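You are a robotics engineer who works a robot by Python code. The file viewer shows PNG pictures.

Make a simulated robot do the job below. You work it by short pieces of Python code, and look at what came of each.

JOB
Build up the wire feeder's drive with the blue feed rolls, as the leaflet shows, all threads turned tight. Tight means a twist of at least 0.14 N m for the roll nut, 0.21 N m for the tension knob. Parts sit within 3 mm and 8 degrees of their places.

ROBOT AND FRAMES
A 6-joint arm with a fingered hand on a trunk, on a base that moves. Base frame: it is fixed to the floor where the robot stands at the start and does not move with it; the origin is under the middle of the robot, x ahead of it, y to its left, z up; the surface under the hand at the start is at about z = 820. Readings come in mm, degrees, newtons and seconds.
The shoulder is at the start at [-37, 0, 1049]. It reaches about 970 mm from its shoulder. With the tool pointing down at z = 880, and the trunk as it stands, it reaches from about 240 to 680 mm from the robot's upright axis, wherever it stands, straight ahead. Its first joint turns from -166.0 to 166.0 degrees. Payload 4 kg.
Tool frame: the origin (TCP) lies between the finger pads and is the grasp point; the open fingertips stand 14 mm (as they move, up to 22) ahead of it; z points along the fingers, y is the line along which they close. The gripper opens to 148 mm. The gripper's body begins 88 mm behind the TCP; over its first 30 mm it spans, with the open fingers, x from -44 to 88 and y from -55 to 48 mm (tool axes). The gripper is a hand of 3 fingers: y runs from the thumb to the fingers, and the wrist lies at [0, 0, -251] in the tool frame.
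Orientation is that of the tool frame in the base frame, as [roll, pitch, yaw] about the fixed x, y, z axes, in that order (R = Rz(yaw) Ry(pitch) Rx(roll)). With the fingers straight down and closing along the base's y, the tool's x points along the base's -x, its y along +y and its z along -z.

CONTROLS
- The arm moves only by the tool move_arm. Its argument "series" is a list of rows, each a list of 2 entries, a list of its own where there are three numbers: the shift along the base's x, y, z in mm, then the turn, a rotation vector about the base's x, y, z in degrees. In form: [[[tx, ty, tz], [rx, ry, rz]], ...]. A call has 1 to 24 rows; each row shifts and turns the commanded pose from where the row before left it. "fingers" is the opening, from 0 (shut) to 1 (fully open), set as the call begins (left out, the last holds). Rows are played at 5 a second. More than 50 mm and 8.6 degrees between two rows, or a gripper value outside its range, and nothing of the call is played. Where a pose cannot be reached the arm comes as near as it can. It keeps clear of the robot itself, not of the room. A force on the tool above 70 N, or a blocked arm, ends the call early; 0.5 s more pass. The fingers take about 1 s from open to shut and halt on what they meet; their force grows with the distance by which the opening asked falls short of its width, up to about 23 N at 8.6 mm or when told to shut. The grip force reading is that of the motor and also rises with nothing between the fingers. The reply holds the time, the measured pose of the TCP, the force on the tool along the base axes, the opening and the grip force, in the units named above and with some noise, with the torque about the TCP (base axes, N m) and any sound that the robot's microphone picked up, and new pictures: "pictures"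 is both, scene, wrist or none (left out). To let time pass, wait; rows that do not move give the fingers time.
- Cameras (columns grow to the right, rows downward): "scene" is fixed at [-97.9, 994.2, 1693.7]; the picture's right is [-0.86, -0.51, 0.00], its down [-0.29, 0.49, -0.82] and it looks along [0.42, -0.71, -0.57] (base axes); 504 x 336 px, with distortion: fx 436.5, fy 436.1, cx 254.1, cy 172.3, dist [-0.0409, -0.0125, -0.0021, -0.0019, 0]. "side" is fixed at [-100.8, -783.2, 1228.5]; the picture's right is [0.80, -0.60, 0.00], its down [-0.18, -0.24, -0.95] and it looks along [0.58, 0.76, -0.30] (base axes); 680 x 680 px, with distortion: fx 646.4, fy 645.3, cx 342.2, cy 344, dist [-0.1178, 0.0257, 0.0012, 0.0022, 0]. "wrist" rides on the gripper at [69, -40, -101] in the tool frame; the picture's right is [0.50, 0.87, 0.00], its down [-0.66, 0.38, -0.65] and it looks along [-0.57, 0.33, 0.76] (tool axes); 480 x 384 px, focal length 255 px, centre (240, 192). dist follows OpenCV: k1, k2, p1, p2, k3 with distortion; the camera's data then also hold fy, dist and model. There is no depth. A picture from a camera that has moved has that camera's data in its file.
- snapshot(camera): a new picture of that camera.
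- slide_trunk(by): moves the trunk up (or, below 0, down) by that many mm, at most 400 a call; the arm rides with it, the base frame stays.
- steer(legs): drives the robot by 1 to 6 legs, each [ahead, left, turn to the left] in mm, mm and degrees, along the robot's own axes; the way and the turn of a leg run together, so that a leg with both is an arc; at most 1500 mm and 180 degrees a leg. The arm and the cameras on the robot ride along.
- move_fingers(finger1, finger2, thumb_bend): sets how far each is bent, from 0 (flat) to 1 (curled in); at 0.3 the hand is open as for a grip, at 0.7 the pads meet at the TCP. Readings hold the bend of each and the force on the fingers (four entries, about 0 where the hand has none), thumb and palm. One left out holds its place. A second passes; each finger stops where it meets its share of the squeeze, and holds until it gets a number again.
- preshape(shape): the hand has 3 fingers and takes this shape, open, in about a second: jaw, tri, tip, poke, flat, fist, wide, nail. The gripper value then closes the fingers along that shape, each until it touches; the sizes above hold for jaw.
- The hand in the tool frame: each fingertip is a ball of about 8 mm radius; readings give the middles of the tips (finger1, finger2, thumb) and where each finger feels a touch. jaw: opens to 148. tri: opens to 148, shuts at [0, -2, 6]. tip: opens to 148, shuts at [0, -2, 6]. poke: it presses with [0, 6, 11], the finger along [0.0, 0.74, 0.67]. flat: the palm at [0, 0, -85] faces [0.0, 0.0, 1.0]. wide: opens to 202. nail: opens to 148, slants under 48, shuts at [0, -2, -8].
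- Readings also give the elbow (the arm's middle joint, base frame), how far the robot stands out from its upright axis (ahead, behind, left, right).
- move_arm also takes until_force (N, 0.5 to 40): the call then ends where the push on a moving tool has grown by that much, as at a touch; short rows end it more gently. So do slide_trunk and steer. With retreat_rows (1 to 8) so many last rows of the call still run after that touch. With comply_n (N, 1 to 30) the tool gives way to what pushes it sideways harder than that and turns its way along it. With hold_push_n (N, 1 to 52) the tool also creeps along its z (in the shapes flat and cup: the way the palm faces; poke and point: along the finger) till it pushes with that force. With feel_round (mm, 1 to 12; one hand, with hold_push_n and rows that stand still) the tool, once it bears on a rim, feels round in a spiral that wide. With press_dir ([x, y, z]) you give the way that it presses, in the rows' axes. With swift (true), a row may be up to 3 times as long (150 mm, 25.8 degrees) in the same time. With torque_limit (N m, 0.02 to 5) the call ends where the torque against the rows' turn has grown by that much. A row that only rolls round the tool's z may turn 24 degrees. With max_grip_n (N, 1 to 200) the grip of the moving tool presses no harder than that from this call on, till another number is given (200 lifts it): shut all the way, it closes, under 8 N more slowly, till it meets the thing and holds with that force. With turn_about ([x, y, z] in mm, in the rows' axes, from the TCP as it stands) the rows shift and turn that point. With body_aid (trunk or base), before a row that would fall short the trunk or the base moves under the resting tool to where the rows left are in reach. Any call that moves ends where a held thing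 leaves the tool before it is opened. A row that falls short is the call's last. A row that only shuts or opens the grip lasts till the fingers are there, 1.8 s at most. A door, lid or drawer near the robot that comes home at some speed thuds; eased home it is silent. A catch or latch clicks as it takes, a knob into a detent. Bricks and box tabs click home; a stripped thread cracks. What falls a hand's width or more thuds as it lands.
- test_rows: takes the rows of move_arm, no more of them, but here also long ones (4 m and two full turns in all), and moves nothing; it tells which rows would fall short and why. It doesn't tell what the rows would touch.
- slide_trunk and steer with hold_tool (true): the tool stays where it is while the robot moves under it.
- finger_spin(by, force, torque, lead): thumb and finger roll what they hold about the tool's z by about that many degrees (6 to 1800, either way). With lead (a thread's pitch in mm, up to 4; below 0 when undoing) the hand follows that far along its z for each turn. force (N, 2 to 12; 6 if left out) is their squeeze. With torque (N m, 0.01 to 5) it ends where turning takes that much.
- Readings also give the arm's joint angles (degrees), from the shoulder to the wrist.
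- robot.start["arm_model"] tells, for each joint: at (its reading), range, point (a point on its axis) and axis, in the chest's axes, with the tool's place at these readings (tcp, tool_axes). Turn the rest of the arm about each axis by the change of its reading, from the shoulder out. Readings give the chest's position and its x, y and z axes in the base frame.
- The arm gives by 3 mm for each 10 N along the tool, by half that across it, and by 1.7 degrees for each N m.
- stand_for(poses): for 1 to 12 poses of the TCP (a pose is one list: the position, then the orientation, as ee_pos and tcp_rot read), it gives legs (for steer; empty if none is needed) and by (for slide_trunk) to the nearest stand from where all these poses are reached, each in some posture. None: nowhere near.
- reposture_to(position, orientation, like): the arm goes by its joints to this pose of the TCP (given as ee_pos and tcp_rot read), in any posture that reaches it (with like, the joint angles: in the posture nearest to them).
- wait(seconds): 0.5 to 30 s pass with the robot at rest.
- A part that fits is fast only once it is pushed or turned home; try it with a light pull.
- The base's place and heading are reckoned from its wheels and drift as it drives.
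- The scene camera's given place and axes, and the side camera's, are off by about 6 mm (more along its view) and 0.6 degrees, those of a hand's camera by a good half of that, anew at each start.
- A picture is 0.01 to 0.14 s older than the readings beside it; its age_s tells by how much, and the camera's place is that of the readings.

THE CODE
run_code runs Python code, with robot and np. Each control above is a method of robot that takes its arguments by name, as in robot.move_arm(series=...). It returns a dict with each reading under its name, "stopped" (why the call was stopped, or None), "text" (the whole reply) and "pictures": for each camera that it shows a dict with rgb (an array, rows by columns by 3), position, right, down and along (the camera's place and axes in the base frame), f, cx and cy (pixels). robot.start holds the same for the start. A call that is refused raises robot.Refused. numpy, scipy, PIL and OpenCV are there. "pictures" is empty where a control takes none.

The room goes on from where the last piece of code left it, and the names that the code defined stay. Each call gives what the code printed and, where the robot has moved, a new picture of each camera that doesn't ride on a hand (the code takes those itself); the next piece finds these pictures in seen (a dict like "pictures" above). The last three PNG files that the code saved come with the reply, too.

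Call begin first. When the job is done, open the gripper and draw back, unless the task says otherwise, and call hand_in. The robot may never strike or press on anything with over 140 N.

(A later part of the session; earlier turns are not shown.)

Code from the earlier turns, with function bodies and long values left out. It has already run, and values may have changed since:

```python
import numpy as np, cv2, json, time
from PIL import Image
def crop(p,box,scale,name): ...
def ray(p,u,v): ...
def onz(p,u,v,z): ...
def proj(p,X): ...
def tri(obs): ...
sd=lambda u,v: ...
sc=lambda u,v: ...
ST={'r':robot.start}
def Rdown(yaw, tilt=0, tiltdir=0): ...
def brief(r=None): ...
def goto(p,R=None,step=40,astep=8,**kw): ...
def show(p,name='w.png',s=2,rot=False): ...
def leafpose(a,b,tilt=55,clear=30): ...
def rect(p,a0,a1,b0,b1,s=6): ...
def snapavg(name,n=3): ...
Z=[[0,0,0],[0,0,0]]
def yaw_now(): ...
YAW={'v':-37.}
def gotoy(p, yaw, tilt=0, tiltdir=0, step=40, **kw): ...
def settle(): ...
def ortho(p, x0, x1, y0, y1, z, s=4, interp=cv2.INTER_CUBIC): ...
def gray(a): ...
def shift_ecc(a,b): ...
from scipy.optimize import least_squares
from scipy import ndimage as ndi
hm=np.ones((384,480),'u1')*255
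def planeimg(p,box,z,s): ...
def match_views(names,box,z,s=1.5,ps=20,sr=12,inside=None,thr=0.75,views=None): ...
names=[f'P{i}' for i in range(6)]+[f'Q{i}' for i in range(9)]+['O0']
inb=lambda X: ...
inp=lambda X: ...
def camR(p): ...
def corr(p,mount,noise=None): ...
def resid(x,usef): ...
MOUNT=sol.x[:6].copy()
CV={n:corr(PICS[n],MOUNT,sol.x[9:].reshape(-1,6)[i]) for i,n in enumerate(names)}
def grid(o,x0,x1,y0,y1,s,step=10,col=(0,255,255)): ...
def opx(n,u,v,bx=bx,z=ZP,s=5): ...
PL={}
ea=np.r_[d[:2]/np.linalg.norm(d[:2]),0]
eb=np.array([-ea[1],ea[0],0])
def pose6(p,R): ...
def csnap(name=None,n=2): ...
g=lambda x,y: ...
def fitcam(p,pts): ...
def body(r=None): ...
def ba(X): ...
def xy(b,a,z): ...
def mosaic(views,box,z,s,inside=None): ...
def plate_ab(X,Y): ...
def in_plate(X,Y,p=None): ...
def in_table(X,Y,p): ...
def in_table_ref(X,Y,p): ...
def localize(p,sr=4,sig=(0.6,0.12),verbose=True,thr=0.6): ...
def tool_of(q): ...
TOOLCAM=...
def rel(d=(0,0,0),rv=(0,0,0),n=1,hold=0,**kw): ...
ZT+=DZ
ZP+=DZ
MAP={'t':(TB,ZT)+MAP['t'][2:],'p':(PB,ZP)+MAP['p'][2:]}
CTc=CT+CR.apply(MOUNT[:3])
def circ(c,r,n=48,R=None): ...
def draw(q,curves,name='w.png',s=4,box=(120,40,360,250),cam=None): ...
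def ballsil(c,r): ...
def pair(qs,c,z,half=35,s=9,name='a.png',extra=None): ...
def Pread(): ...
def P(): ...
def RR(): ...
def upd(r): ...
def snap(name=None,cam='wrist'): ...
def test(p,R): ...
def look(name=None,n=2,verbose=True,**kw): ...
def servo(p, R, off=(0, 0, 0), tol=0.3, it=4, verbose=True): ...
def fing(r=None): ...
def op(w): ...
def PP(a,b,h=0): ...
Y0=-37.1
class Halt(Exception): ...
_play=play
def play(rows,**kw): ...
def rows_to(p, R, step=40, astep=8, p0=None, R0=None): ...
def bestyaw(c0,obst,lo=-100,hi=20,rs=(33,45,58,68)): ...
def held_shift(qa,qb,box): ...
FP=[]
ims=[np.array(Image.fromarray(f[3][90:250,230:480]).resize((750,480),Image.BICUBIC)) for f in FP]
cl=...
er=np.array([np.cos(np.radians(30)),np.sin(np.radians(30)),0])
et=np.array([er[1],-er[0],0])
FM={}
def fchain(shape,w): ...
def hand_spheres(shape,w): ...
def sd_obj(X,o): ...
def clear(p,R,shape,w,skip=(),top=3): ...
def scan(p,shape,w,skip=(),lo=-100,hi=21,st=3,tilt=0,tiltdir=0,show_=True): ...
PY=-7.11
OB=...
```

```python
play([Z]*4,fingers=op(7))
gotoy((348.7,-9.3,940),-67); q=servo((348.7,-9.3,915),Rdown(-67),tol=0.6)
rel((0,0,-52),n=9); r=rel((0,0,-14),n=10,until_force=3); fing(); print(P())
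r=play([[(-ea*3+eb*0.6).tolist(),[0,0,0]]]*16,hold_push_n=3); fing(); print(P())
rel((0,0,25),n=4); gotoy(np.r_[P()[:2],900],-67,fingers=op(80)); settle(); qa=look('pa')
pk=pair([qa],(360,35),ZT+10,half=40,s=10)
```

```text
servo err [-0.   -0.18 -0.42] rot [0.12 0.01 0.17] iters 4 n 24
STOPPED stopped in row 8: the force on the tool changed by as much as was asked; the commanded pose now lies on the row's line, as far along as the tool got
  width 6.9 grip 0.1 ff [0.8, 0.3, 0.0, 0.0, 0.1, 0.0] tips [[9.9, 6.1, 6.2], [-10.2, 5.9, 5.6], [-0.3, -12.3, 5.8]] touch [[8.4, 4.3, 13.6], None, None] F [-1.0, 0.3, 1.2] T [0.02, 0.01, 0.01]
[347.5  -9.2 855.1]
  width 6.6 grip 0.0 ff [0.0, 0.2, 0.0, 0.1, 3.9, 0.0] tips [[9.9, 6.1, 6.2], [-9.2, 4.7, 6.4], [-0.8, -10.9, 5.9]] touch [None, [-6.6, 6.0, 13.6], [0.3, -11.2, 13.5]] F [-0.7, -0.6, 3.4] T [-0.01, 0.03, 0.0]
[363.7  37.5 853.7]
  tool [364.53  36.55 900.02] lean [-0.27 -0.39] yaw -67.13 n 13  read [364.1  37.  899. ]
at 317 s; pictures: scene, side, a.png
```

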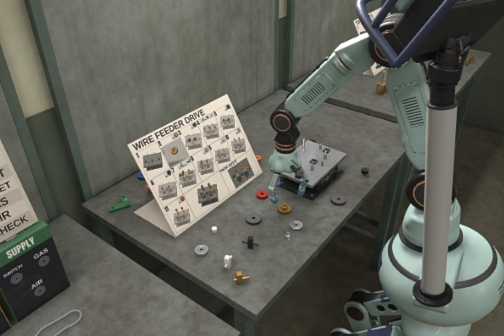

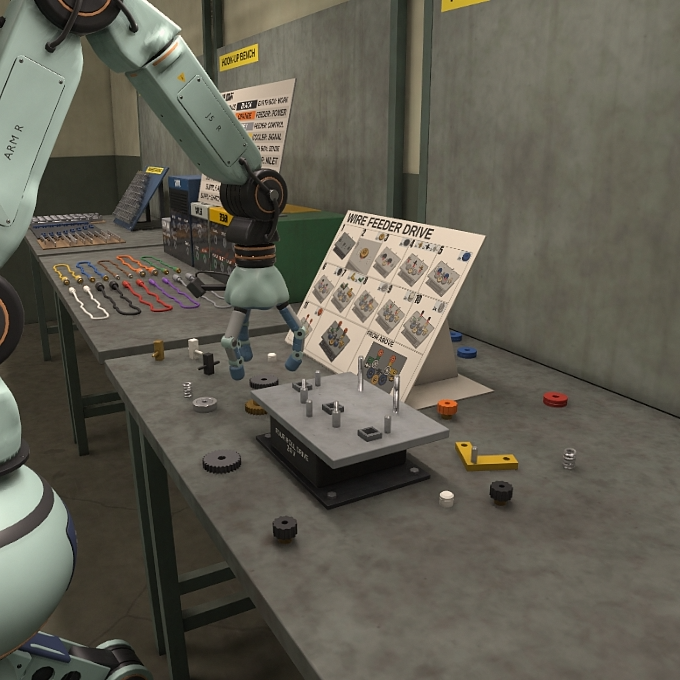

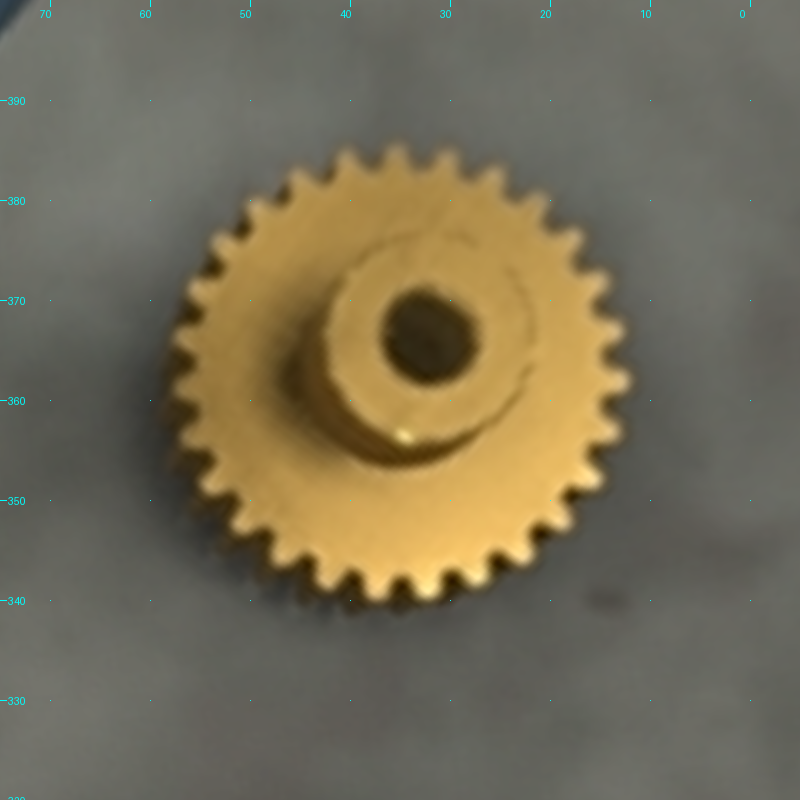

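```python
def shape(sh,w):
    if sh!=ST['r']['shape']: upd(robot.preshape(shape=sh))
    play([Z]*3,fingers=op(w))
def down_touch(d,f=2,step=1.2):
    n=int(np.ceil(d/step)); r=_play([[[0,0,-d/n],[0,0,0]]]*n,until_force=f) if False else None
    return rel((0,0,-d),n=n,until_force=f)
c=np.array([362.7,34.8]); print(clear(np.r_[c,ZT],Rdown(-67),'nail',50))
shape('nail',50); gotoy(np.r_[c,845],-67,step=20); servo(np.r_[c,840],Rdown(-67),tol=0.5)
rel((0,0,-12),n=3); down_touch(10); 
r=play([Z]*8,fingers=0.0,max_grip_n=16,hold_push_n=3); fing(); print(P()[2]-ZT)
r=rel((0,0,5),n=3,hold=2); fing(); q2=csnap()
def held_shift(qa,qb,box,mode=cv2.MOTION_EUCLIDEAN):
    hp=lambda q:(lambda g:cv2.GaussianBlur(g,(0,0),0.7)-cv2.GaussianBlur(g,(0,0),4))(np.log(gray(q['rgb'])+5))[box[1]:box[3],box[0]:box[2]]
    W=np.eye(2,3,dtype='f4')
    try: cc,W=cv2.findTransformECC(hp(qa),hp(qb),W,mode,(3,100,1e-5),None,3)
    except cv2.error: print('  held shift: no match'); return None
    c=np.array([(box[2]-box[0])/2,(box[3]-box[1])/2,1]); s=W@c-c[:2]
    print('  held shift px',s,'rot',round(float(np.degrees(np.arctan2(W[1,0],W[0,0]))),1),'cc',round(cc,3)); return s
HB=(205,150,262,210)
for v in (8,14,20):
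    k=int(round(20/v)); d=-ea*v
    rows=[[d.tolist(),[0,0,0]]]*k+[[(-d).tolist(),[0,0,0]]]*k
    play(rows*2+[Z]); q3=csnap(); print(v,end=''); held_shift(q2,q3,HB); fing()
Image.fromarray(np.hstack([draw(q2,[],None,3),draw(q3,[],None,3)])).save('a.png')
```

```text
[(27.0, 'red1'), (30.9, 'gear2'), (39.6, 'plate')]
  servo err [ 1.45 -0.21 -1.08] rot [0.12 0.02 0.09] iters 4 n 0
STOPPED stopped in row 8: the force on the tool changed by as much as was asked; the commanded pose now lies on the row's line, as far along as the tool got
  width 36.5 grip 16.1 ff [15.2, 13.9, 0.1, 0.0, 12.3, 0.1] tips [[22.9, 11.6, -8.6], [-22.4, 11.7, -8.8], [0.5, -24.7, -9.2]] touch [[17.8, 10.3, -7.4], [-18.4, 11.5, -8.3], [-1.1, -19.8, -6.3]] F [-0.49, -0.05, 2.78] T [0.01, -0.01, 0.0]
-0.3654802350176851
  width 36.3 grip 11.0 ff [11.5, 11.3, 0.0, 0.0, 7.4, 0.0] tips [[22.2, 12.7, -8.4], [-24.5, 12.8, -7.7], [0.5, -24.7, -9.2]] touch [[18.1, 11.1, -7.9], [-19.2, 10.7, -7.5], [-0.7, -18.3, -7.4]] F [0.0, 0.01, -0.94] T [-0.05, 0.01, -0.04]
8  held shift px [1.17 0.31] rot -0.7 cc 0.972
  width 35.8 grip 16.2 ff [15.6, 14.7, 0.1, 0.0, 10.3, 0.0] tips [[22.2, 12.7, -8.4], [-22.8, 13.0, -9.0], [0.3, -23.9, -9.2]] touch [[18.2, 11.4, -7.7], [-18.3, 11.9, -8.1], [-1.7, -18.2, -7.1]] F [0.3, -0.1, -1.0] T [0.0, -0.04, 0.01]
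14  held shift px [1.18 0.31] rot -0.7 cc 0.971
  width 35.8 grip 16.1 ff [15.7, 14.6, 0.0, 0.0, 10.1, 0.1] tips [[22.2, 12.7, -8.4], [-22.8, 13.0, -9.0], [0.3, -23.9, -9.2]] touch [[18.1, 11.8, -8.4], [-18.2, 11.3, -8.1], [-1.2, -18.9, -7.0]] F [0.3, 0.1, -1.0] T [-0.01, 0.02, -0.02]
20  held shift px [ 0.52 -0.11] rot -0.4 cc 0.987
  width 35.7 grip 16.0 ff [15.5, 14.6, 0.0, 0.1, 8.7, 0.0] tips [[22.2, 12.7, -8.4], [-22.9, 13.1, -7.8], [0.3, -25.3, -9.1]] touch [[18.5, 10.6, -7.7], [-17.5, 12.4, -8.2], [-0.9, -18.7, -7.4]] F [1.1, -0.7, -1.8] T [0.02, 0.0, 0.01]
at 337 s; pictures: scene, side, a.png
```

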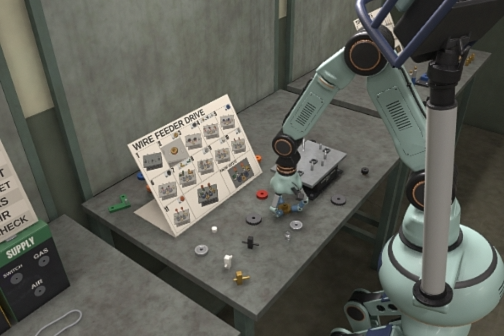

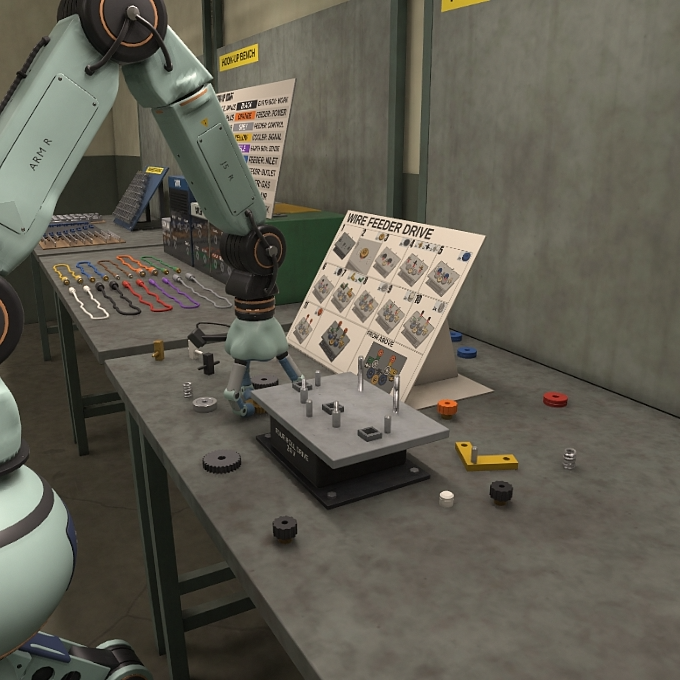

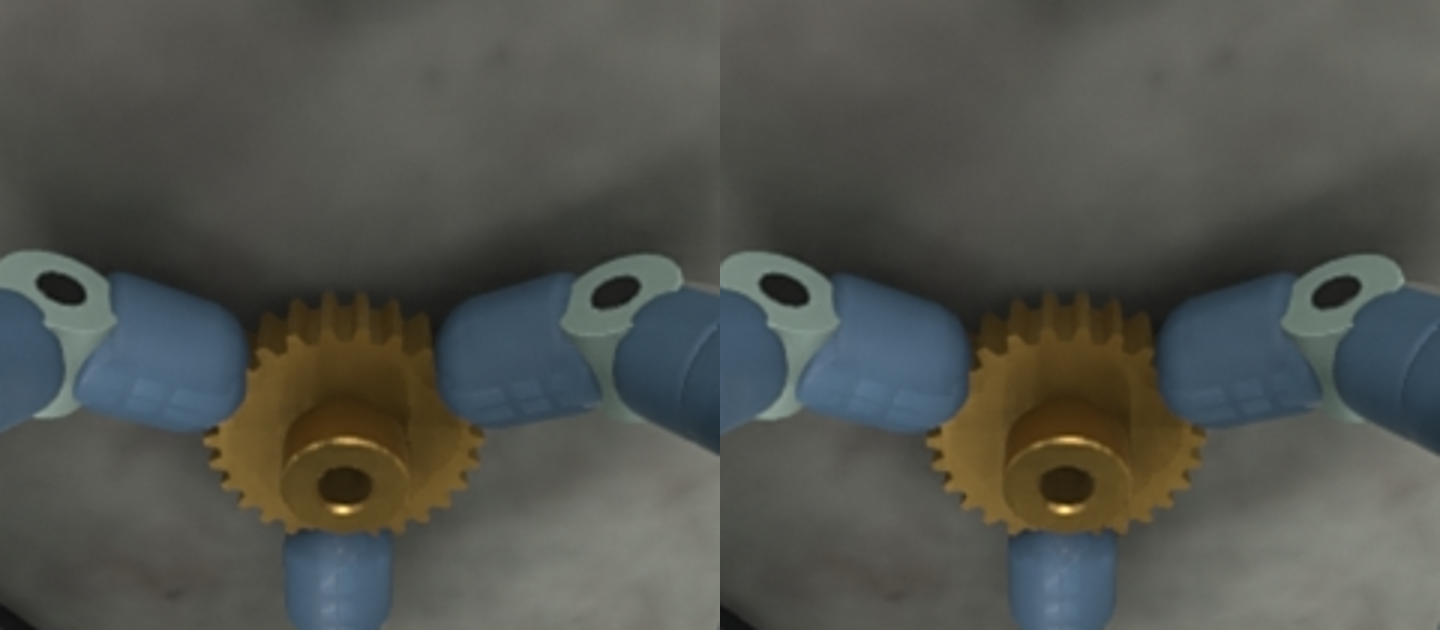

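```python
def shake(n=8,v=25):
    out=[]
    for k in range(n):
        d=-ea*v*(1 if k%2==0 else -1)
        r=play([[d.tolist(),[0,0,0]]]); out.append((r['grip_force'],r['gripper_width'],r['finger forces'][0],r['finger forces'][1],r['finger forces'][4]))
    print(np.array(out).T)
shake(); q3=csnap(); held_shift(q2,q3,HB)
r=play([Z]*5,fingers=0.0,max_grip_n=200); fing(); q4=csnap(); held_shift(q2,q4,HB)
shake(); q5=csnap(); held_shift(q4,q5,HB); fing()
Image.fromarray(np.hstack([draw(q3,[],None,3),draw(q5,[],None,3)])).save('a.png')
```

```text
[[16.1 16.  15.7 15.7 15.9 16.3 15.9 16.1]
 [35.7 35.7 35.7 35.7 35.7 35.4 35.4 35.4]
 [15.6 15.7 15.7 15.5 15.6 15.5 15.6 15.5]
 [14.7 14.7 14.6 14.7 14.8 14.6 14.6 14.6]
 [ 8.8  8.9  8.9  8.9  8.9  8.9  8.9  9. ]]
  held shift px [ 0.22 -0.18] rot -0.4 cc 0.987
  width 35.4 grip 23.0 ff [21.6, 20.1, 0.1, 0.0, 13.0, 0.0] tips [[22.2, 12.7, -8.4], [-22.9, 13.0, -8.2], [0.0, -23.8, -9.2]] touch [[16.9, 11.5, -6.1], [-17.7, 11.8, -6.8], [-0.9, -19.1, -5.8]] F [-0.35, 0.26, -1.32] T [-0.01, 0.01, 0.04]
  held shift px [0.37 0.32] rot -0.2 cc 0.972
[[22.8 23.3 23.2 23.8 22.4 23.3 23.3 23.1]
 [35.4 35.4 35.4 35.4 35.4 35.4 35.4 35.4]
 [21.7 21.8 21.7 21.8 21.7 21.6 21.7 21.7]
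 [20.1 20.1 20.2 20.1 20.2 20.1 20.2 20.2]
 [13.1 13.2 13.2 13.2 13.4 13.2 13.3 13.3]]
  held shift px [-0.13  0.04] rot -0.2 cc 0.995
  width 35.4 grip 23.1 ff [21.7, 20.2, 0.0, 0.1, 13.3, 0.0] tips [[22.0, 13.4, -9.8], [-22.9, 13.0, -8.2], [0.0, -23.8, -9.2]] touch [[16.5, 12.1, -6.3], [-18.6, 12.2, -6.2], [-0.9, -19.1, -6.4]] F [-0.2, -0.2, -1.3] T [0.01, -0.01, 0.01]
at 348 s; pictures: scene, side, a.png
```

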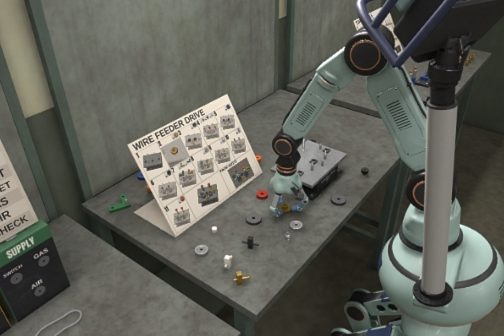

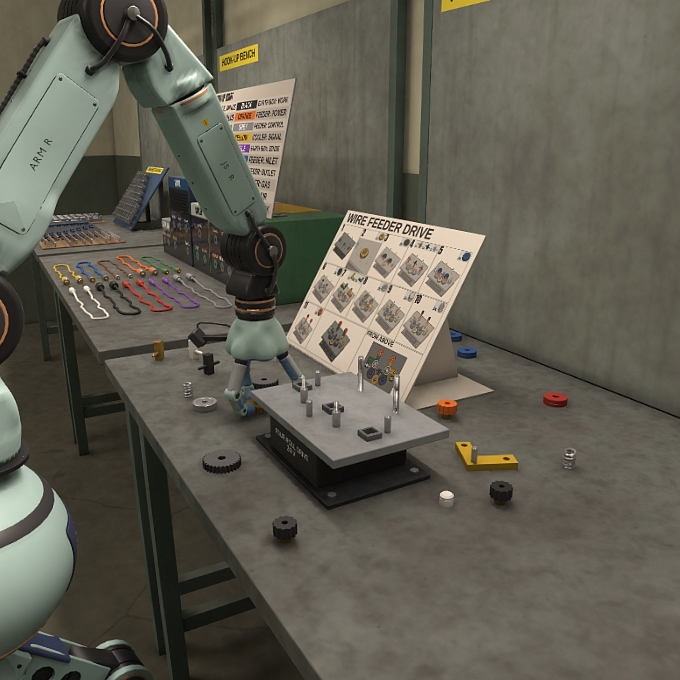

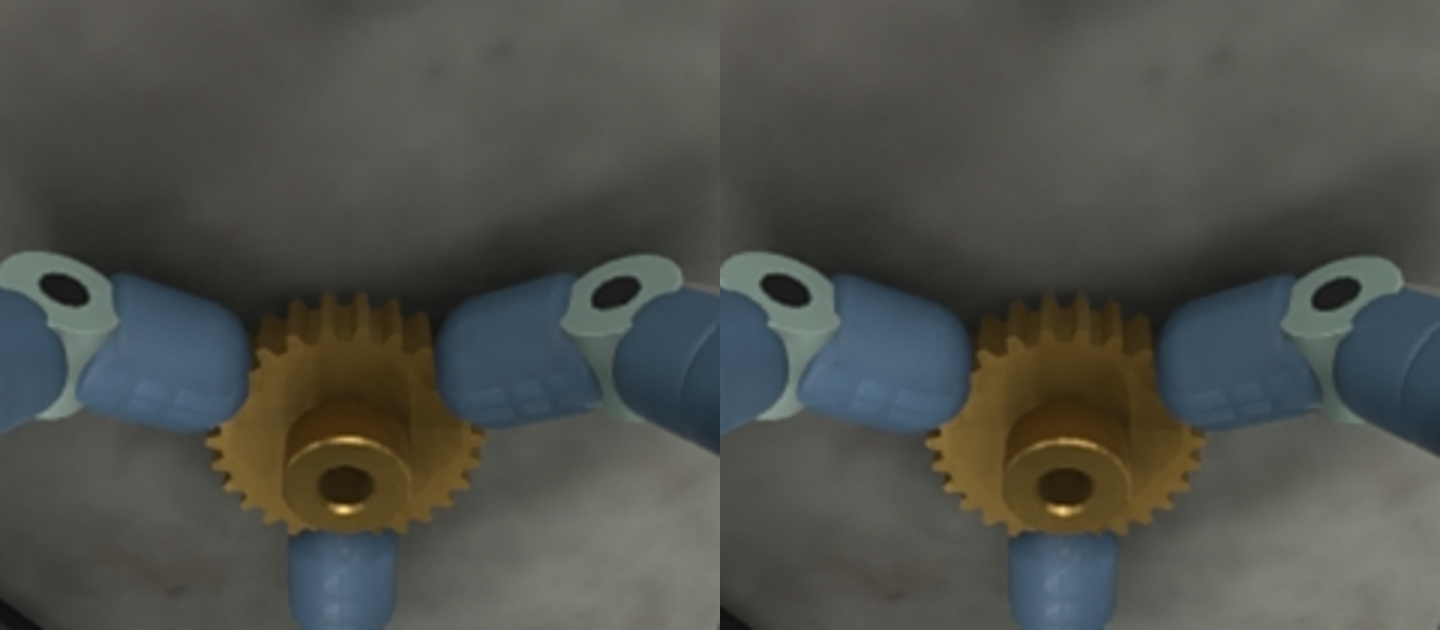

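```python
def handmask(extra_r=0):
    r=ST['r']; m=np.ones((384,480),'u1')*255
    if r['shape'] in('tip','tri','nail','jaw'):
        sh='nail' if r['shape']=='nail' else 'tip'
        ws=[2*(np.hypot(*t[:2])-8) for t in r['fingertips']]
        Sp=hand_spheres(sh,ws)[:-1]
        for s_ in Sp:
            if (s_[:3]-CTc)@TOOLCAM['along']<s_[3]+3: continue
            cv2.fillConvexPoly(m,np.clip(proj(TOOLCAM,ballsil(s_[:3],s_[3]+1.5)),-3000,3000).astype('i4'),0)
        m[322:]=0
    else: m=hm.copy()
    if extra_r:
        cv2.fillConvexPoly(m,cv2.convexHull(np.vstack([proj(TOOLCAM,circ((0,0,z),extra_r)) for z in(-20,18)]).astype('i4')),0)
    return m
HELD={'r':0}
def planeimg(p,box,z,s):
    o=ortho(p,*box,z,s,cv2.INTER_LINEAR)
    mk=ortho(dict(p,rgb=p.get('mask',hm)),*box,z,s,cv2.INTER_NEAREST)>0
    g=np.log(gray(o)+5); sat=o.max(2).astype(int)-o.min(2)
    ok=(mk&(sat<=22)&(g<np.log(215))).astype('f4')
    nb=lambda sg: cv2.GaussianBlur(g*ok,(0,0),sg)/np.maximum(cv2.GaussianBlur(ok,(0,0),sg),1e-3)
    d=nb(1.0*s)-nb(5*s)
    bad=ndi.binary_dilation((np.abs(d)>0.10)&(ok>0),iterations=int(3*s))|ndi.binary_dilation(ok==0,iterations=int(1.5*s))
    return d,~bad
import inspect
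def localize(p,sr=4,sig=(0.6,0.12),verbose=True,thr=0.62):
    obs=[]; c=p['position']
    for key,(box,z,s,ref,rm) in MAP.items():
        Rg=min(380,2.2*(c[2]-z)+60)
        x0=max(box[0],np.floor(c[0]-Rg));x1=min(box[1],np.ceil(c[0]+Rg));y0=max(box[2],np.floor(c[1]-Rg));y1=min(box[3],np.ceil(c[1]+Rg))
        x1=box[1]-2*((box[1]-x1)//2); y1=box[3]-2*((box[3]-y1)//2)
        if x1-x0<40 or y1-y0<40: continue
        d,m=planeimg(p,(x0,x1,y0,y1),z,s)
        Yg,Xg=np.meshgrid(y1-np.arange(d.shape[1])/s,x1-np.arange(d.shape[0])/s)
        m&=(in_plate if key=='p' else in_table)(Xg,Yg,p)
        ov=int(round((box[1]-x1)*s));ou=int(round((box[3]-y1)*s))
        h=int((9 if key=='p' else (11 if c[2]-z<200 else 15))*s);r=int(sr*s); st=int(h*0.75)
        for v in range(h,d.shape[0]-h,st):
            for u in range(h,d.shape[1]-h,st):
                if not m[v-h:v+h,u-h:u+h].all(): continue
                V,U=v+ov,u+ou
                if V-h-r<0 or U-h-r<0 or V+h+r>ref.shape[0] or U+h+r>ref.shape[1] or not rm[V-h:V+h,U-h:U+h].all(): continue
                X=np.array([x1-v/s,y1-u/s,z])
                if np.linalg.norm(X-c)>430: continue
                cc=cv2.matchTemplate(ref[V-h-r:V+h+r,U-h-r:U+h+r],d[v-h:v+h,u-h:u+h],cv2.TM_CCOEFF_NORMED)
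                _,mx,_,(cu,cv_)=cv2.minMaxLoc(cc)
                if mx<thr or cu in(0,2*r) or cv_ in (0,2*r): continue
                du=(cc[cv_,cu-1]-cc[cv_,cu+1])/(2*(cc[cv_,cu-1]-2*mx+cc[cv_,cu+1]));dv=(cc[cv_-1,cu]-cc[cv_+1,cu])/(2*(cc[cv_-1,cu]-2*mx+cc[cv_+1,cu]))
                obs.append((X,X-np.array([cv_-r+dv,cu-r+du,0])/s))
    if len(obs)<6: return dict(p,nloc=0,dloc=np.zeros(6),med=9)
    U=proj(p,[o[0] for o in obs]);Xs=np.array([o[1] for o in obs])
    def res(x):
        q=corr(p,np.zeros(6),x); e=proj(q,Xs)-U; res.e=e
        w=1/np.sqrt(1+(e**2).sum(1)/0.5**2)
        return np.r_[(e*np.sqrt(w)[:,None]).ravel()/0.6,x[:3]/sig[0],x[3:]/sig[1]]
    so=least_squares(res,np.zeros(6)); res(so.x); med=float(np.median(np.linalg.norm(res.e,axis=1)))
    if verbose: print('localize n',len(obs),'corr',so.x,'med px',round(med,2))
    return dict(corr(p,np.zeros(6),so.x),nloc=len(obs),dloc=so.x,med=med,uv=U)
def csnap(name=None,n=2):
    p=snapavg('_',n); q=corr(p,MOUNT); q['raw']=p; q['mask']=handmask(HELD['r'])
    if name: CV[name]=q
    return q
def servo(p,R,off=(0,0,0),tol=0.35,it=3,verbose=True,ztol=1.0):
    for i in range(it+1):
        q=look(verbose=False)
        if q['nloc']<8: print('  servo: no fix'); return q
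        cur=q['T']+q['TR'].apply(off); e=np.array(p,float)-cur
        rv=np.degrees((R*q['TR'].inv()).as_rotvec())
        if (np.linalg.norm(e[:2])<tol and abs(e[2])<ztol and np.linalg.norm(rv)<0.5) or i==it: break
        if np.linalg.norm(rv)<0.4: rv=rv*0; d=e
        else: d=np.array(p,float)-R.apply(off)-q['T']
        n=int(max(1,np.ceil(np.linalg.norm(d)/8),np.ceil(np.linalg.norm(rv)/4)))
        rel(d,rv,n=n,hold=1)
    if verbose: print('  servo err',e,'rot',rv,'iters',i,'n',q['nloc'],'med',round(q['med'],2))
    return q
HELD['r']=25
q=look(); print(q['med'])
def carry(p,yaw,step=10,astep=4,seg=90,ref=None,box=None):
    p0=P(); y0=YAW['v']; p=np.array(p,float)
    n=int(max(1,np.ceil(np.linalg.norm(p-p0)/seg),np.ceil(abs(yaw-y0)/45)))
    for i in range(1,n+1):
        y=y0+(yaw-y0)*i/n
        r=play(rows_to(p0+(p-p0)*i/n,Rdown(y),step,astep)); YAW['v']=y
        print('   at',P().round(),'w',r['gripper_width'],'ff',r['finger forces'][0],r['finger forces'][1],r['finger forces'][4],end='')
        if ref is not None: held_shift(ref,csnap(n=1),box)
        else: print()
carry(np.r_[P()[:2],938],-67,ref=q5,box=HB)
carry(np.r_[PL['pin'][:2],938],Y0,ref=q5,box=HB,seg=70)
q=look(); m=q['rgb'].copy(); m[q['mask']==0]//=2
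for u in q['uv']: cv2.circle(m,(int(u[0]),int(u[1])),1,(255,0,0),-1)
show({'rgb':m})
```

```text
tool [361.36  34.98 823.11] lean [ 0.08 -0.1 ] yaw -67.21 n 37  read [360.2  35.  822.5]
0.6372769004912348
   at [361.  35. 881.] w 35.4 ff 21.6 20.2 13.2  held shift px [0.09 0.1 ] rot 0.0 cc 0.927
   at [361.  35. 938.] w 35.4 ff 21.5 20.2 13.2  held shift px [-0.01  0.11] rot -0.1 cc 0.911
   at [349. -30. 937.] w 35.4 ff 21.5 20.3 13.4  held shift px [0.02 0.08] rot -0.1 cc 0.879
   at [335. -96. 938.] w 35.4 ff 21.9 21.2 12.8  held shift px [0.45 0.38] rot 0.2 cc 0.81
   at [ 323. -162.  938.] w 35.4 ff 21.9 21.2 12.9  held shift px [0.34 0.54] rot 0.2 cc 0.739
  tool [ 323.75 -161.81  937.86] lean [ 0.17 -0.16] yaw -36.9 n 68  read [ 323.6 -161.4  937.7]
at 359 s; pictures: scene, side, w.png
```

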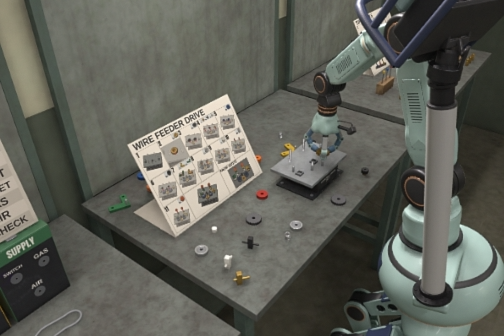

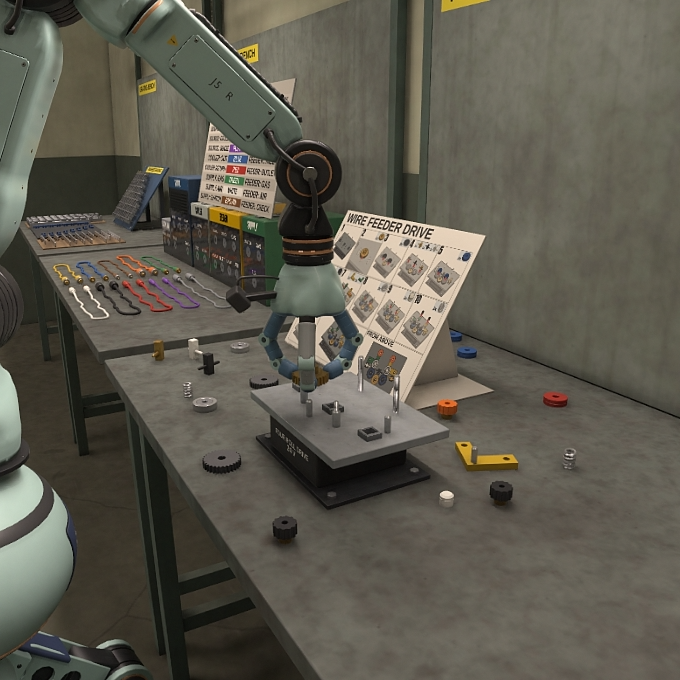

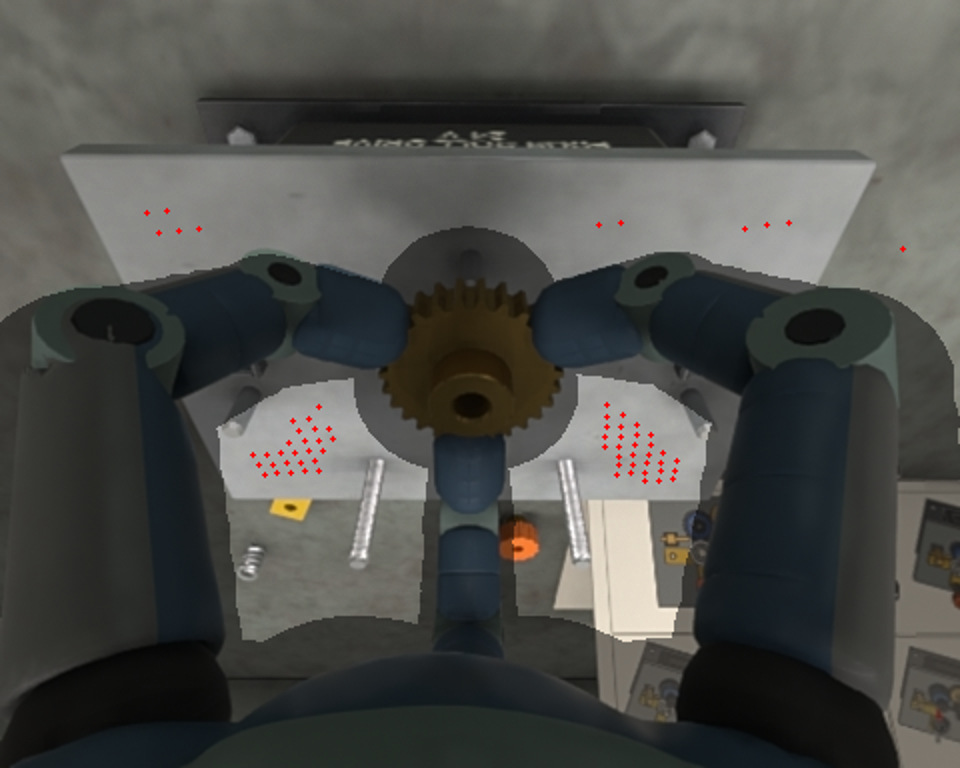

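```python
EDG={'L':-116.6,'R':116.6,'F':-45.0,'B':114.05}
def edge_obs(p,sr=2.5):
    g=cv2.GaussianBlur(np.log(gray(p['rgb'])+10),(0,0),0.7); mk=p.get('mask',hm); out=[]
    ts=np.arange(-sr,sr+.01,0.125)
    for k,v in EDG.items():
        if k in 'LR': pts=[PP(v,b) for b in np.arange(-40,110,5.)]; n=ea*np.sign(v); t=eb
        else: pts=[PP(a,v) for a in np.arange(-111,112,6.)]; n=eb*np.sign(v); t=ea
        for X in pts:
            if (X-p['position'])@p['along']<30: continue
            Q=(X+ts[:,None,None]*n+np.linspace(-2,2,5)[None,:,None]*t).reshape(-1,3)
            uv=proj(p,Q)-.5
            if uv.min()<2 or uv[:,0].max()>477 or uv[:,1].max()>381: continue
            if not mk[uv[:,1].round().astype(int),uv[:,0].round().astype(int)].all(): continue
            pr=ndi.map_coordinates(g,[uv[:,1],uv[:,0]],order=3).reshape(len(ts),5).mean(1)
            dg=-np.gradient(pr,ts); i=int(np.argmax(dg))
            if i<3 or i>len(ts)-4 or pr[:4].mean()-pr[-4:].mean()<0.08: continue
            s_=ts[i]+0.125*(dg[i-1]-dg[i+1])/(2*(dg[i-1]-2*dg[i]+dg[i+1]))
            out.append((k,proj(p,X+s_*n)[0],n,X@n,s_))
    return out
acc={k:[] for k in EDG}
for n in names:
    e=edge_obs(CV[n]); 
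    print(n,{k:(round(float(np.median([o[4] for o in e if o[0]==k])),2),sum(o[0]==k for o in e)) for k in EDG if sum(o[0]==k for o in e)>4})
    for o in e: acc[o[0]].append(o[4])
e=edge_obs(q); print({k:(round(float(np.median([o[4] for o in e if o[0]==k])),2),sum(o[0]==k for o in e)) for k in EDG if sum(o[0]==k for o in e)>2})
print({k:np.median(v) for k,v in acc.items()})
```

```text
P0 {'L': (0.37, 29), 'R': (0.55, 28), 'B': (0.5, 35)}
P1 {'L': (0.1, 30), 'F': (0.43, 26), 'B': (0.39, 30)}
P2 {'R': (0.35, 30), 'F': (0.82, 29), 'B': (0.43, 32)}
P3 {'L': (0.31, 25), 'R': (0.35, 29), 'F': (0.55, 38)}
P4 {'L': (0.48, 29), 'R': (0.38, 16), 'B': (0.26, 26)}
P5 {'L': (0.14, 26), 'R': (0.48, 28), 'B': (0.28, 31)}
Q0 {'B': (0.54, 26)}
Q1 {'R': (0.74, 24), 'B': (1.47, 5)}
Q2 {'R': (1.14, 30), 'F': (0.3, 29), 'B': (2.03, 27)}
Q3 {'R': (0.68, 17), 'F': (0.64, 37)}
Q4 {'L': (1.23, 16), 'F': (0.65, 23)}
Q5 {}
Q6 {'F': (0.77, 18), 'B': (0.51, 16)}
Q7 {}
Q8 {}
O0 {'L': (1.56, 29), 'B': (0.52, 29)}
{'L': (0.27, 7), 'R': (0.03, 7), 'F': (1.67, 35), 'B': (0.22, 18)}
{'L': np.float64(0.3698198809288442), 'R': np.float64(0.5109773073345423), 'F': np.float64(0.6340593742206693), 'B': np.float64(0.45283903554081917)}
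at 359 s; pictures: none, as the robot has not moved
```

```python
EDG={'L':-116.9,'R':117.0,'F':-45.55,'B':114.45}
_loc=localize
def localize(p,sr=4,sig=(0.6,0.12),verbose=True,thr=0.62):
    q=_loc(p,sr,sig,False,thr)
    if np.linalg.norm(p['position'][:2]-PP(0,35)[:2])>230: return q
    e=[o for o in edge_obs(q,2.0) if q['position']@o[2]<o[3]-3]
    if len(e)<8: return q
    Ue=np.array([o[1] for o in e]);Ne=np.array([o[2] for o in e]);De=np.array([o[3] for o in e])
    have=q['nloc']>0
    def res(x):
        c=corr(p,np.zeros(6),x); r=[x[:3]/sig[0],x[3:]/sig[1]]
        w=np.c_[(Ue[:,0]-240)/c['f'],(Ue[:,1]-192)/c['f'],np.ones(len(Ue))]@camR(c).T
        X=c['position']+w*((ZP-c['position'][2])/w[:,2])[:,None]; ee=(X*Ne).sum(1)-De
        r.append(ee/(1+(ee/0.3)**2)**.25/0.3)
        if have:
            et=proj(c,q['Xs'])-q['uv']; r.append((et/((1+(et**2).sum(1)/0.25)**.25)[:,None]).ravel()/0.9)
        return np.concatenate(r)
    so=least_squares(res,q['dloc'])
    return dict(q,**{k:v for k,v in corr(p,np.zeros(6),so.x).items() if k in('position','right','down','along')},nloc=q['nloc']+len(e),dloc=so.x,nedge=len(e))
src=inspect.getsource(_loc) if False else None
_loc0=_loc
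def _loc(p,sr,sig,verbose,thr):
    store={}
    import builtins
    global least_squares
    ls=least_squares
    def spy(f,x0):
        cl=dict(zip(f.__code__.co_freevars,[c.cell_contents for c in f.__closure__])); store['Xs']=cl.get('Xs'); return ls(f,x0)
    least_squares=spy
    try: q=_loc0(p,sr,sig,verbose,thr)
    finally: least_squares=ls
    q['Xs']=store.get('Xs'); return q
def fitcirc(img,cam,circs,c0,free_z=False,rng=2.0,mask=None):
    # circs: (dz, r, sign, a0, a1): sign +1 = brighter outside, 0 = either
    g=cv2.GaussianBlur(np.log(img.astype('f4')+10),(0,0),0.7)
    def score(c):
        s=0
        for dz,r,sg,a0,a1 in circs:
            t=np.radians(np.arange(a0,a1,5)); d=np.c_[np.cos(t),np.sin(t),0*t]; v=[]
            for rr in (r-0.4,r+0.4):
                uv=proj(cam,c+[0,0,dz]+d*rr)-.5
                v.append(np.stack([ndi.map_coordinates(g[...,k],[uv[:,1],uv[:,0]],order=1,mode='nearest') for k in range(3)],1))
            df=v[1]-v[0]; e=(df.mean(1)*sg if sg else np.linalg.norm(df,axis=1)/1.7)
            if mask is not None: e=e*(mask[np.clip(uv[:,1].round().astype(int),0,383),np.clip(uv[:,0].round().astype(int),0,479)]>0)
            s+=np.tanh(e/0.25).mean()
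        return s
    c0=np.array(c0,float); best=c0
    for st,rg in((0.5,rng),(0.1,0.5)):
        gs=np.arange(-rg,rg+1e-6,st); best=max((best+[x,y,0] for x in gs for y in gs),key=score)
    return best,score(best)
q=look(n=3)
for z in (-21,-20,-19):
    print(z,fitcirc(q['rgb'],TOOLCAM,[(0,4.2,1,0,360)],(-0.4,1.3,z)),fitcirc(q['rgb'],TOOLCAM,[(9,22.5,0,-60,0),(9,22.5,0,60,120),(9,22.5,0,180,240)],(-0.4,1.3,z)))
off=np.array([-0.4,1.4,-1.0])
draw(q,[circ(off+[0,0,-10],22.7),circ(off,22.7),circ(off+[0,0,-19],9.5),circ(off+[0,0,-19],4.4)],'w.png',7,(170,125,300,240),cam=TOOLCAM); fing()
```

```text
tool [ 323.64 -161.93  938.08] lean [ 0.16 -0.16] yaw -36.89 n 99  read [ 323.6 -161.4  937.7]
-21 (array([  0.7,   0.9, -21. ]), np.float32(0.959784)) (array([  2.1,  -1. , -21. ]), np.float32(1.5963246))
-20 (array([ -0.1,   1.4, -20. ]), np.float32(0.96165305)) (array([  2.1,  -0.6, -20. ]), np.float32(1.9346616))
-19 (array([ -1. ,   1.8, -19. ]), np.float32(0.9628116)) (array([  2. ,  -0.1, -19. ]), np.float32(2.0558724))
  width 35.4 grip 23.3 ff [21.9, 21.2, 0.0, 0.0, 12.9, 0.0] tips [[21.7, 13.8, -8.0], [-23.3, 13.7, -7.6], [0.0, -23.8, -9.2]] touch [[16.8, 11.4, -6.4], [-19.0, 12.1, -6.5], [-2.4, -18.0, -5.0]] F [0.2, -0.1, -1.1] T [0.01, 0.03, 0.01]
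at 359 s; pictures: w.png
```

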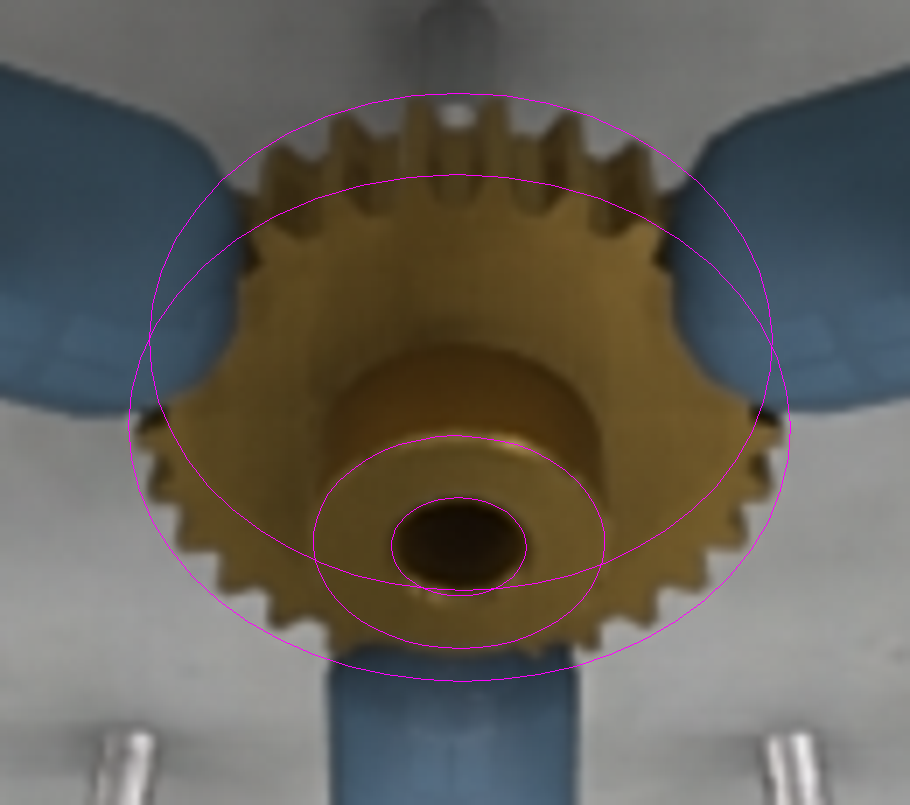

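```python
off=np.array([-0.5,1.4,-0.5])
tg=np.r_[PL['pin'][:2],PL['pin'][2]+4]
print(clear(PP(0,-14.5,8),Rdown(Y0),'nail',36,skip=('pin',)))
goto(tg-Rdown(Y0).apply(off),Rdown(Y0),step=8); q=servo(tg,Rdown(Y0),off=off)
r=down_touch(17,3); fing(); q=look(); print('bottom above plate',q['T'][2]-off[2]-ZP); draw(q,[],'w.png')
```

```text
[(0.2, 'sockC'), (7.2, 'plate'), (17.2, 'motor')]
  servo err [-0.04  0.42 -0.37] rot [0.23 0.18 0.22] iters 3 n 97 med 0.26
STOPPED stopped in row 15: the force on the tool changed by as much as was asked; the commanded pose now lies on the row's line, as far along as the tool got
  width 35.4 grip 23.4 ff [21.5, 20.6, 0.0, 0.1, 13.6, 0.1] tips [[20.2, 15.0, -9.1], [-22.0, 15.1, -7.2], [0.0, -23.8, -9.2]] touch [[17.2, 12.8, -5.9], [-19.2, 11.3, -7.5], [-2.1, -19.6, -5.6]] F [-1.4, 1.4, -2.1] T [-0.01, 0.02, -0.01]
  tool [ 321.3  -162.76  901.49] lean [ 0.06 -0.19] yaw -37.24 n 98  read [ 321.  -162.7  900.7]
bottom above plate 11.320932752848648
at 365 s; pictures: scene, side, w.png
```

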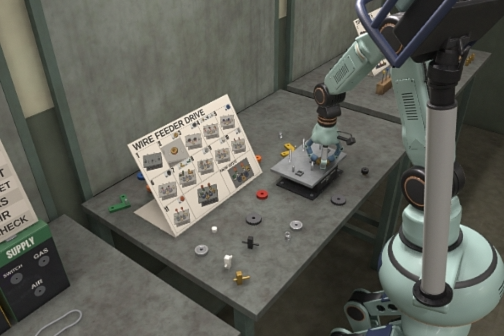

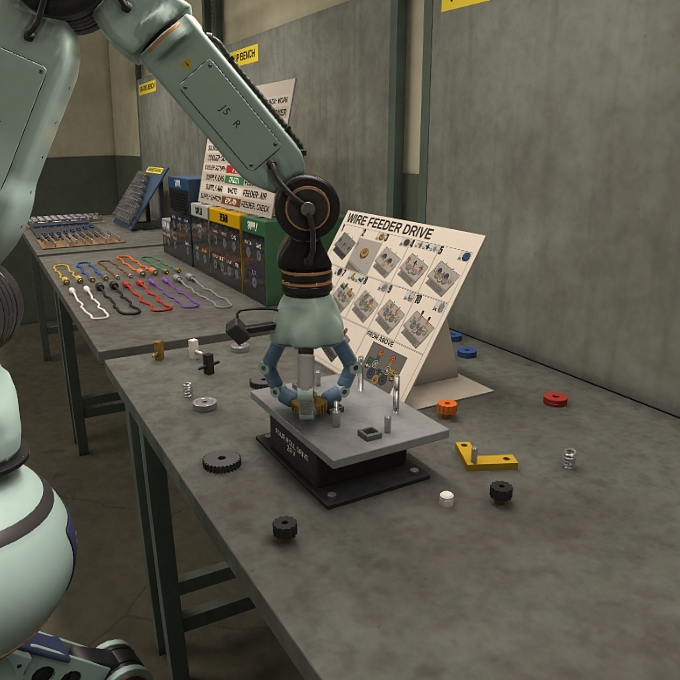

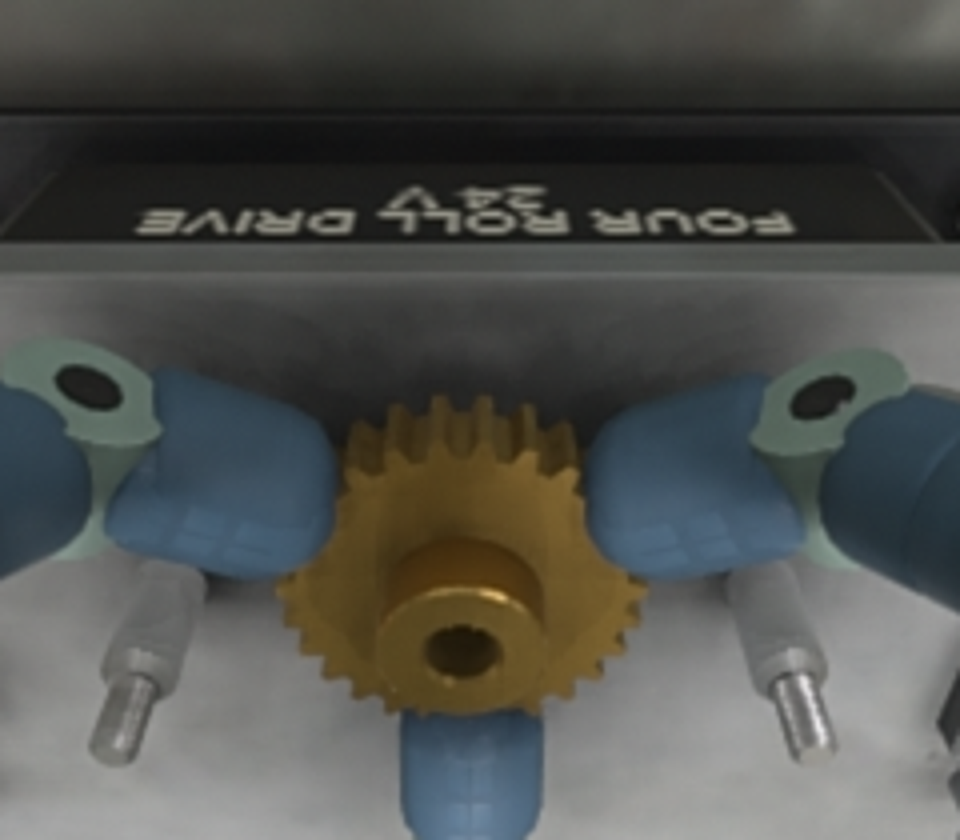

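```python
r=settle(); fing()
r=down_touch(2.5,4); fing()
r=play([Z]*5,fingers=op(47)); fing(); HELD['r']=0
rel((0,0,45),n=6); play([Z]*3,fingers=op(100)); q=look('s2')
OB['pinion']=('c',PP(0,-14.5),22.7,ZP,ZP+10); OB['pinionhub']=('c',PP(0,-14.5),9.5,ZP,ZP+19)
c=PP(0,-14.5)
draw(q,[circ(c+[0,0,10],22.7),circ(c+[0,0,19],9.5),circ(c+[0,0,22],3)],'w.png',6,(160,90,320,230))
crop(snap(cam='side'),(250,350,450,480),6,'a.png')
```

```text
width 35.2 grip 23.3 ff [21.6, 20.5, 0.1, 0.0, 14.2, 0.0] tips [[20.2, 15.0, -9.1], [-22.0, 15.1, -7.2], [0.0, -23.8, -9.2]] touch [[15.0, 13.0, -6.0], [-19.7, 11.7, -7.0], [-1.3, -18.6, -5.8]] F [-0.86, 1.13, -1.46] T [0.03, 0.02, 0.01]
  width 35.2 grip 23.5 ff [21.3, 20.8, 0.1, 0.0, 14.0, 0.0] tips [[20.2, 15.0, -9.1], [-22.9, 15.4, -7.6], [0.0, -23.8, -9.2]] touch [[16.0, 12.9, -6.5], [-18.8, 12.0, -6.7], [-1.7, -18.9, -6.9]] F [-1.7, 3.7, 0.7] T [-0.03, 0.0, -0.03]
  width 48.4 grip 0.1 ff [0.0, 0.0, 0.1, 0.0, 0.1, 0.0] tips [[27.3, 15.5, -8.1], [-27.0, 16.4, -7.7], [0.6, -31.5, -8.0]] touch None F [-0.44, 0.76, 0.13] T [0.01, -0.01, 0.0]
  tool [ 321.78 -162.31  944.09] lean [ 0.16 -0.24] yaw -37.34 n 178  read [ 321.5 -162.6  943.3]
at 371 s; pictures: scene, side, w.png, a.png
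```

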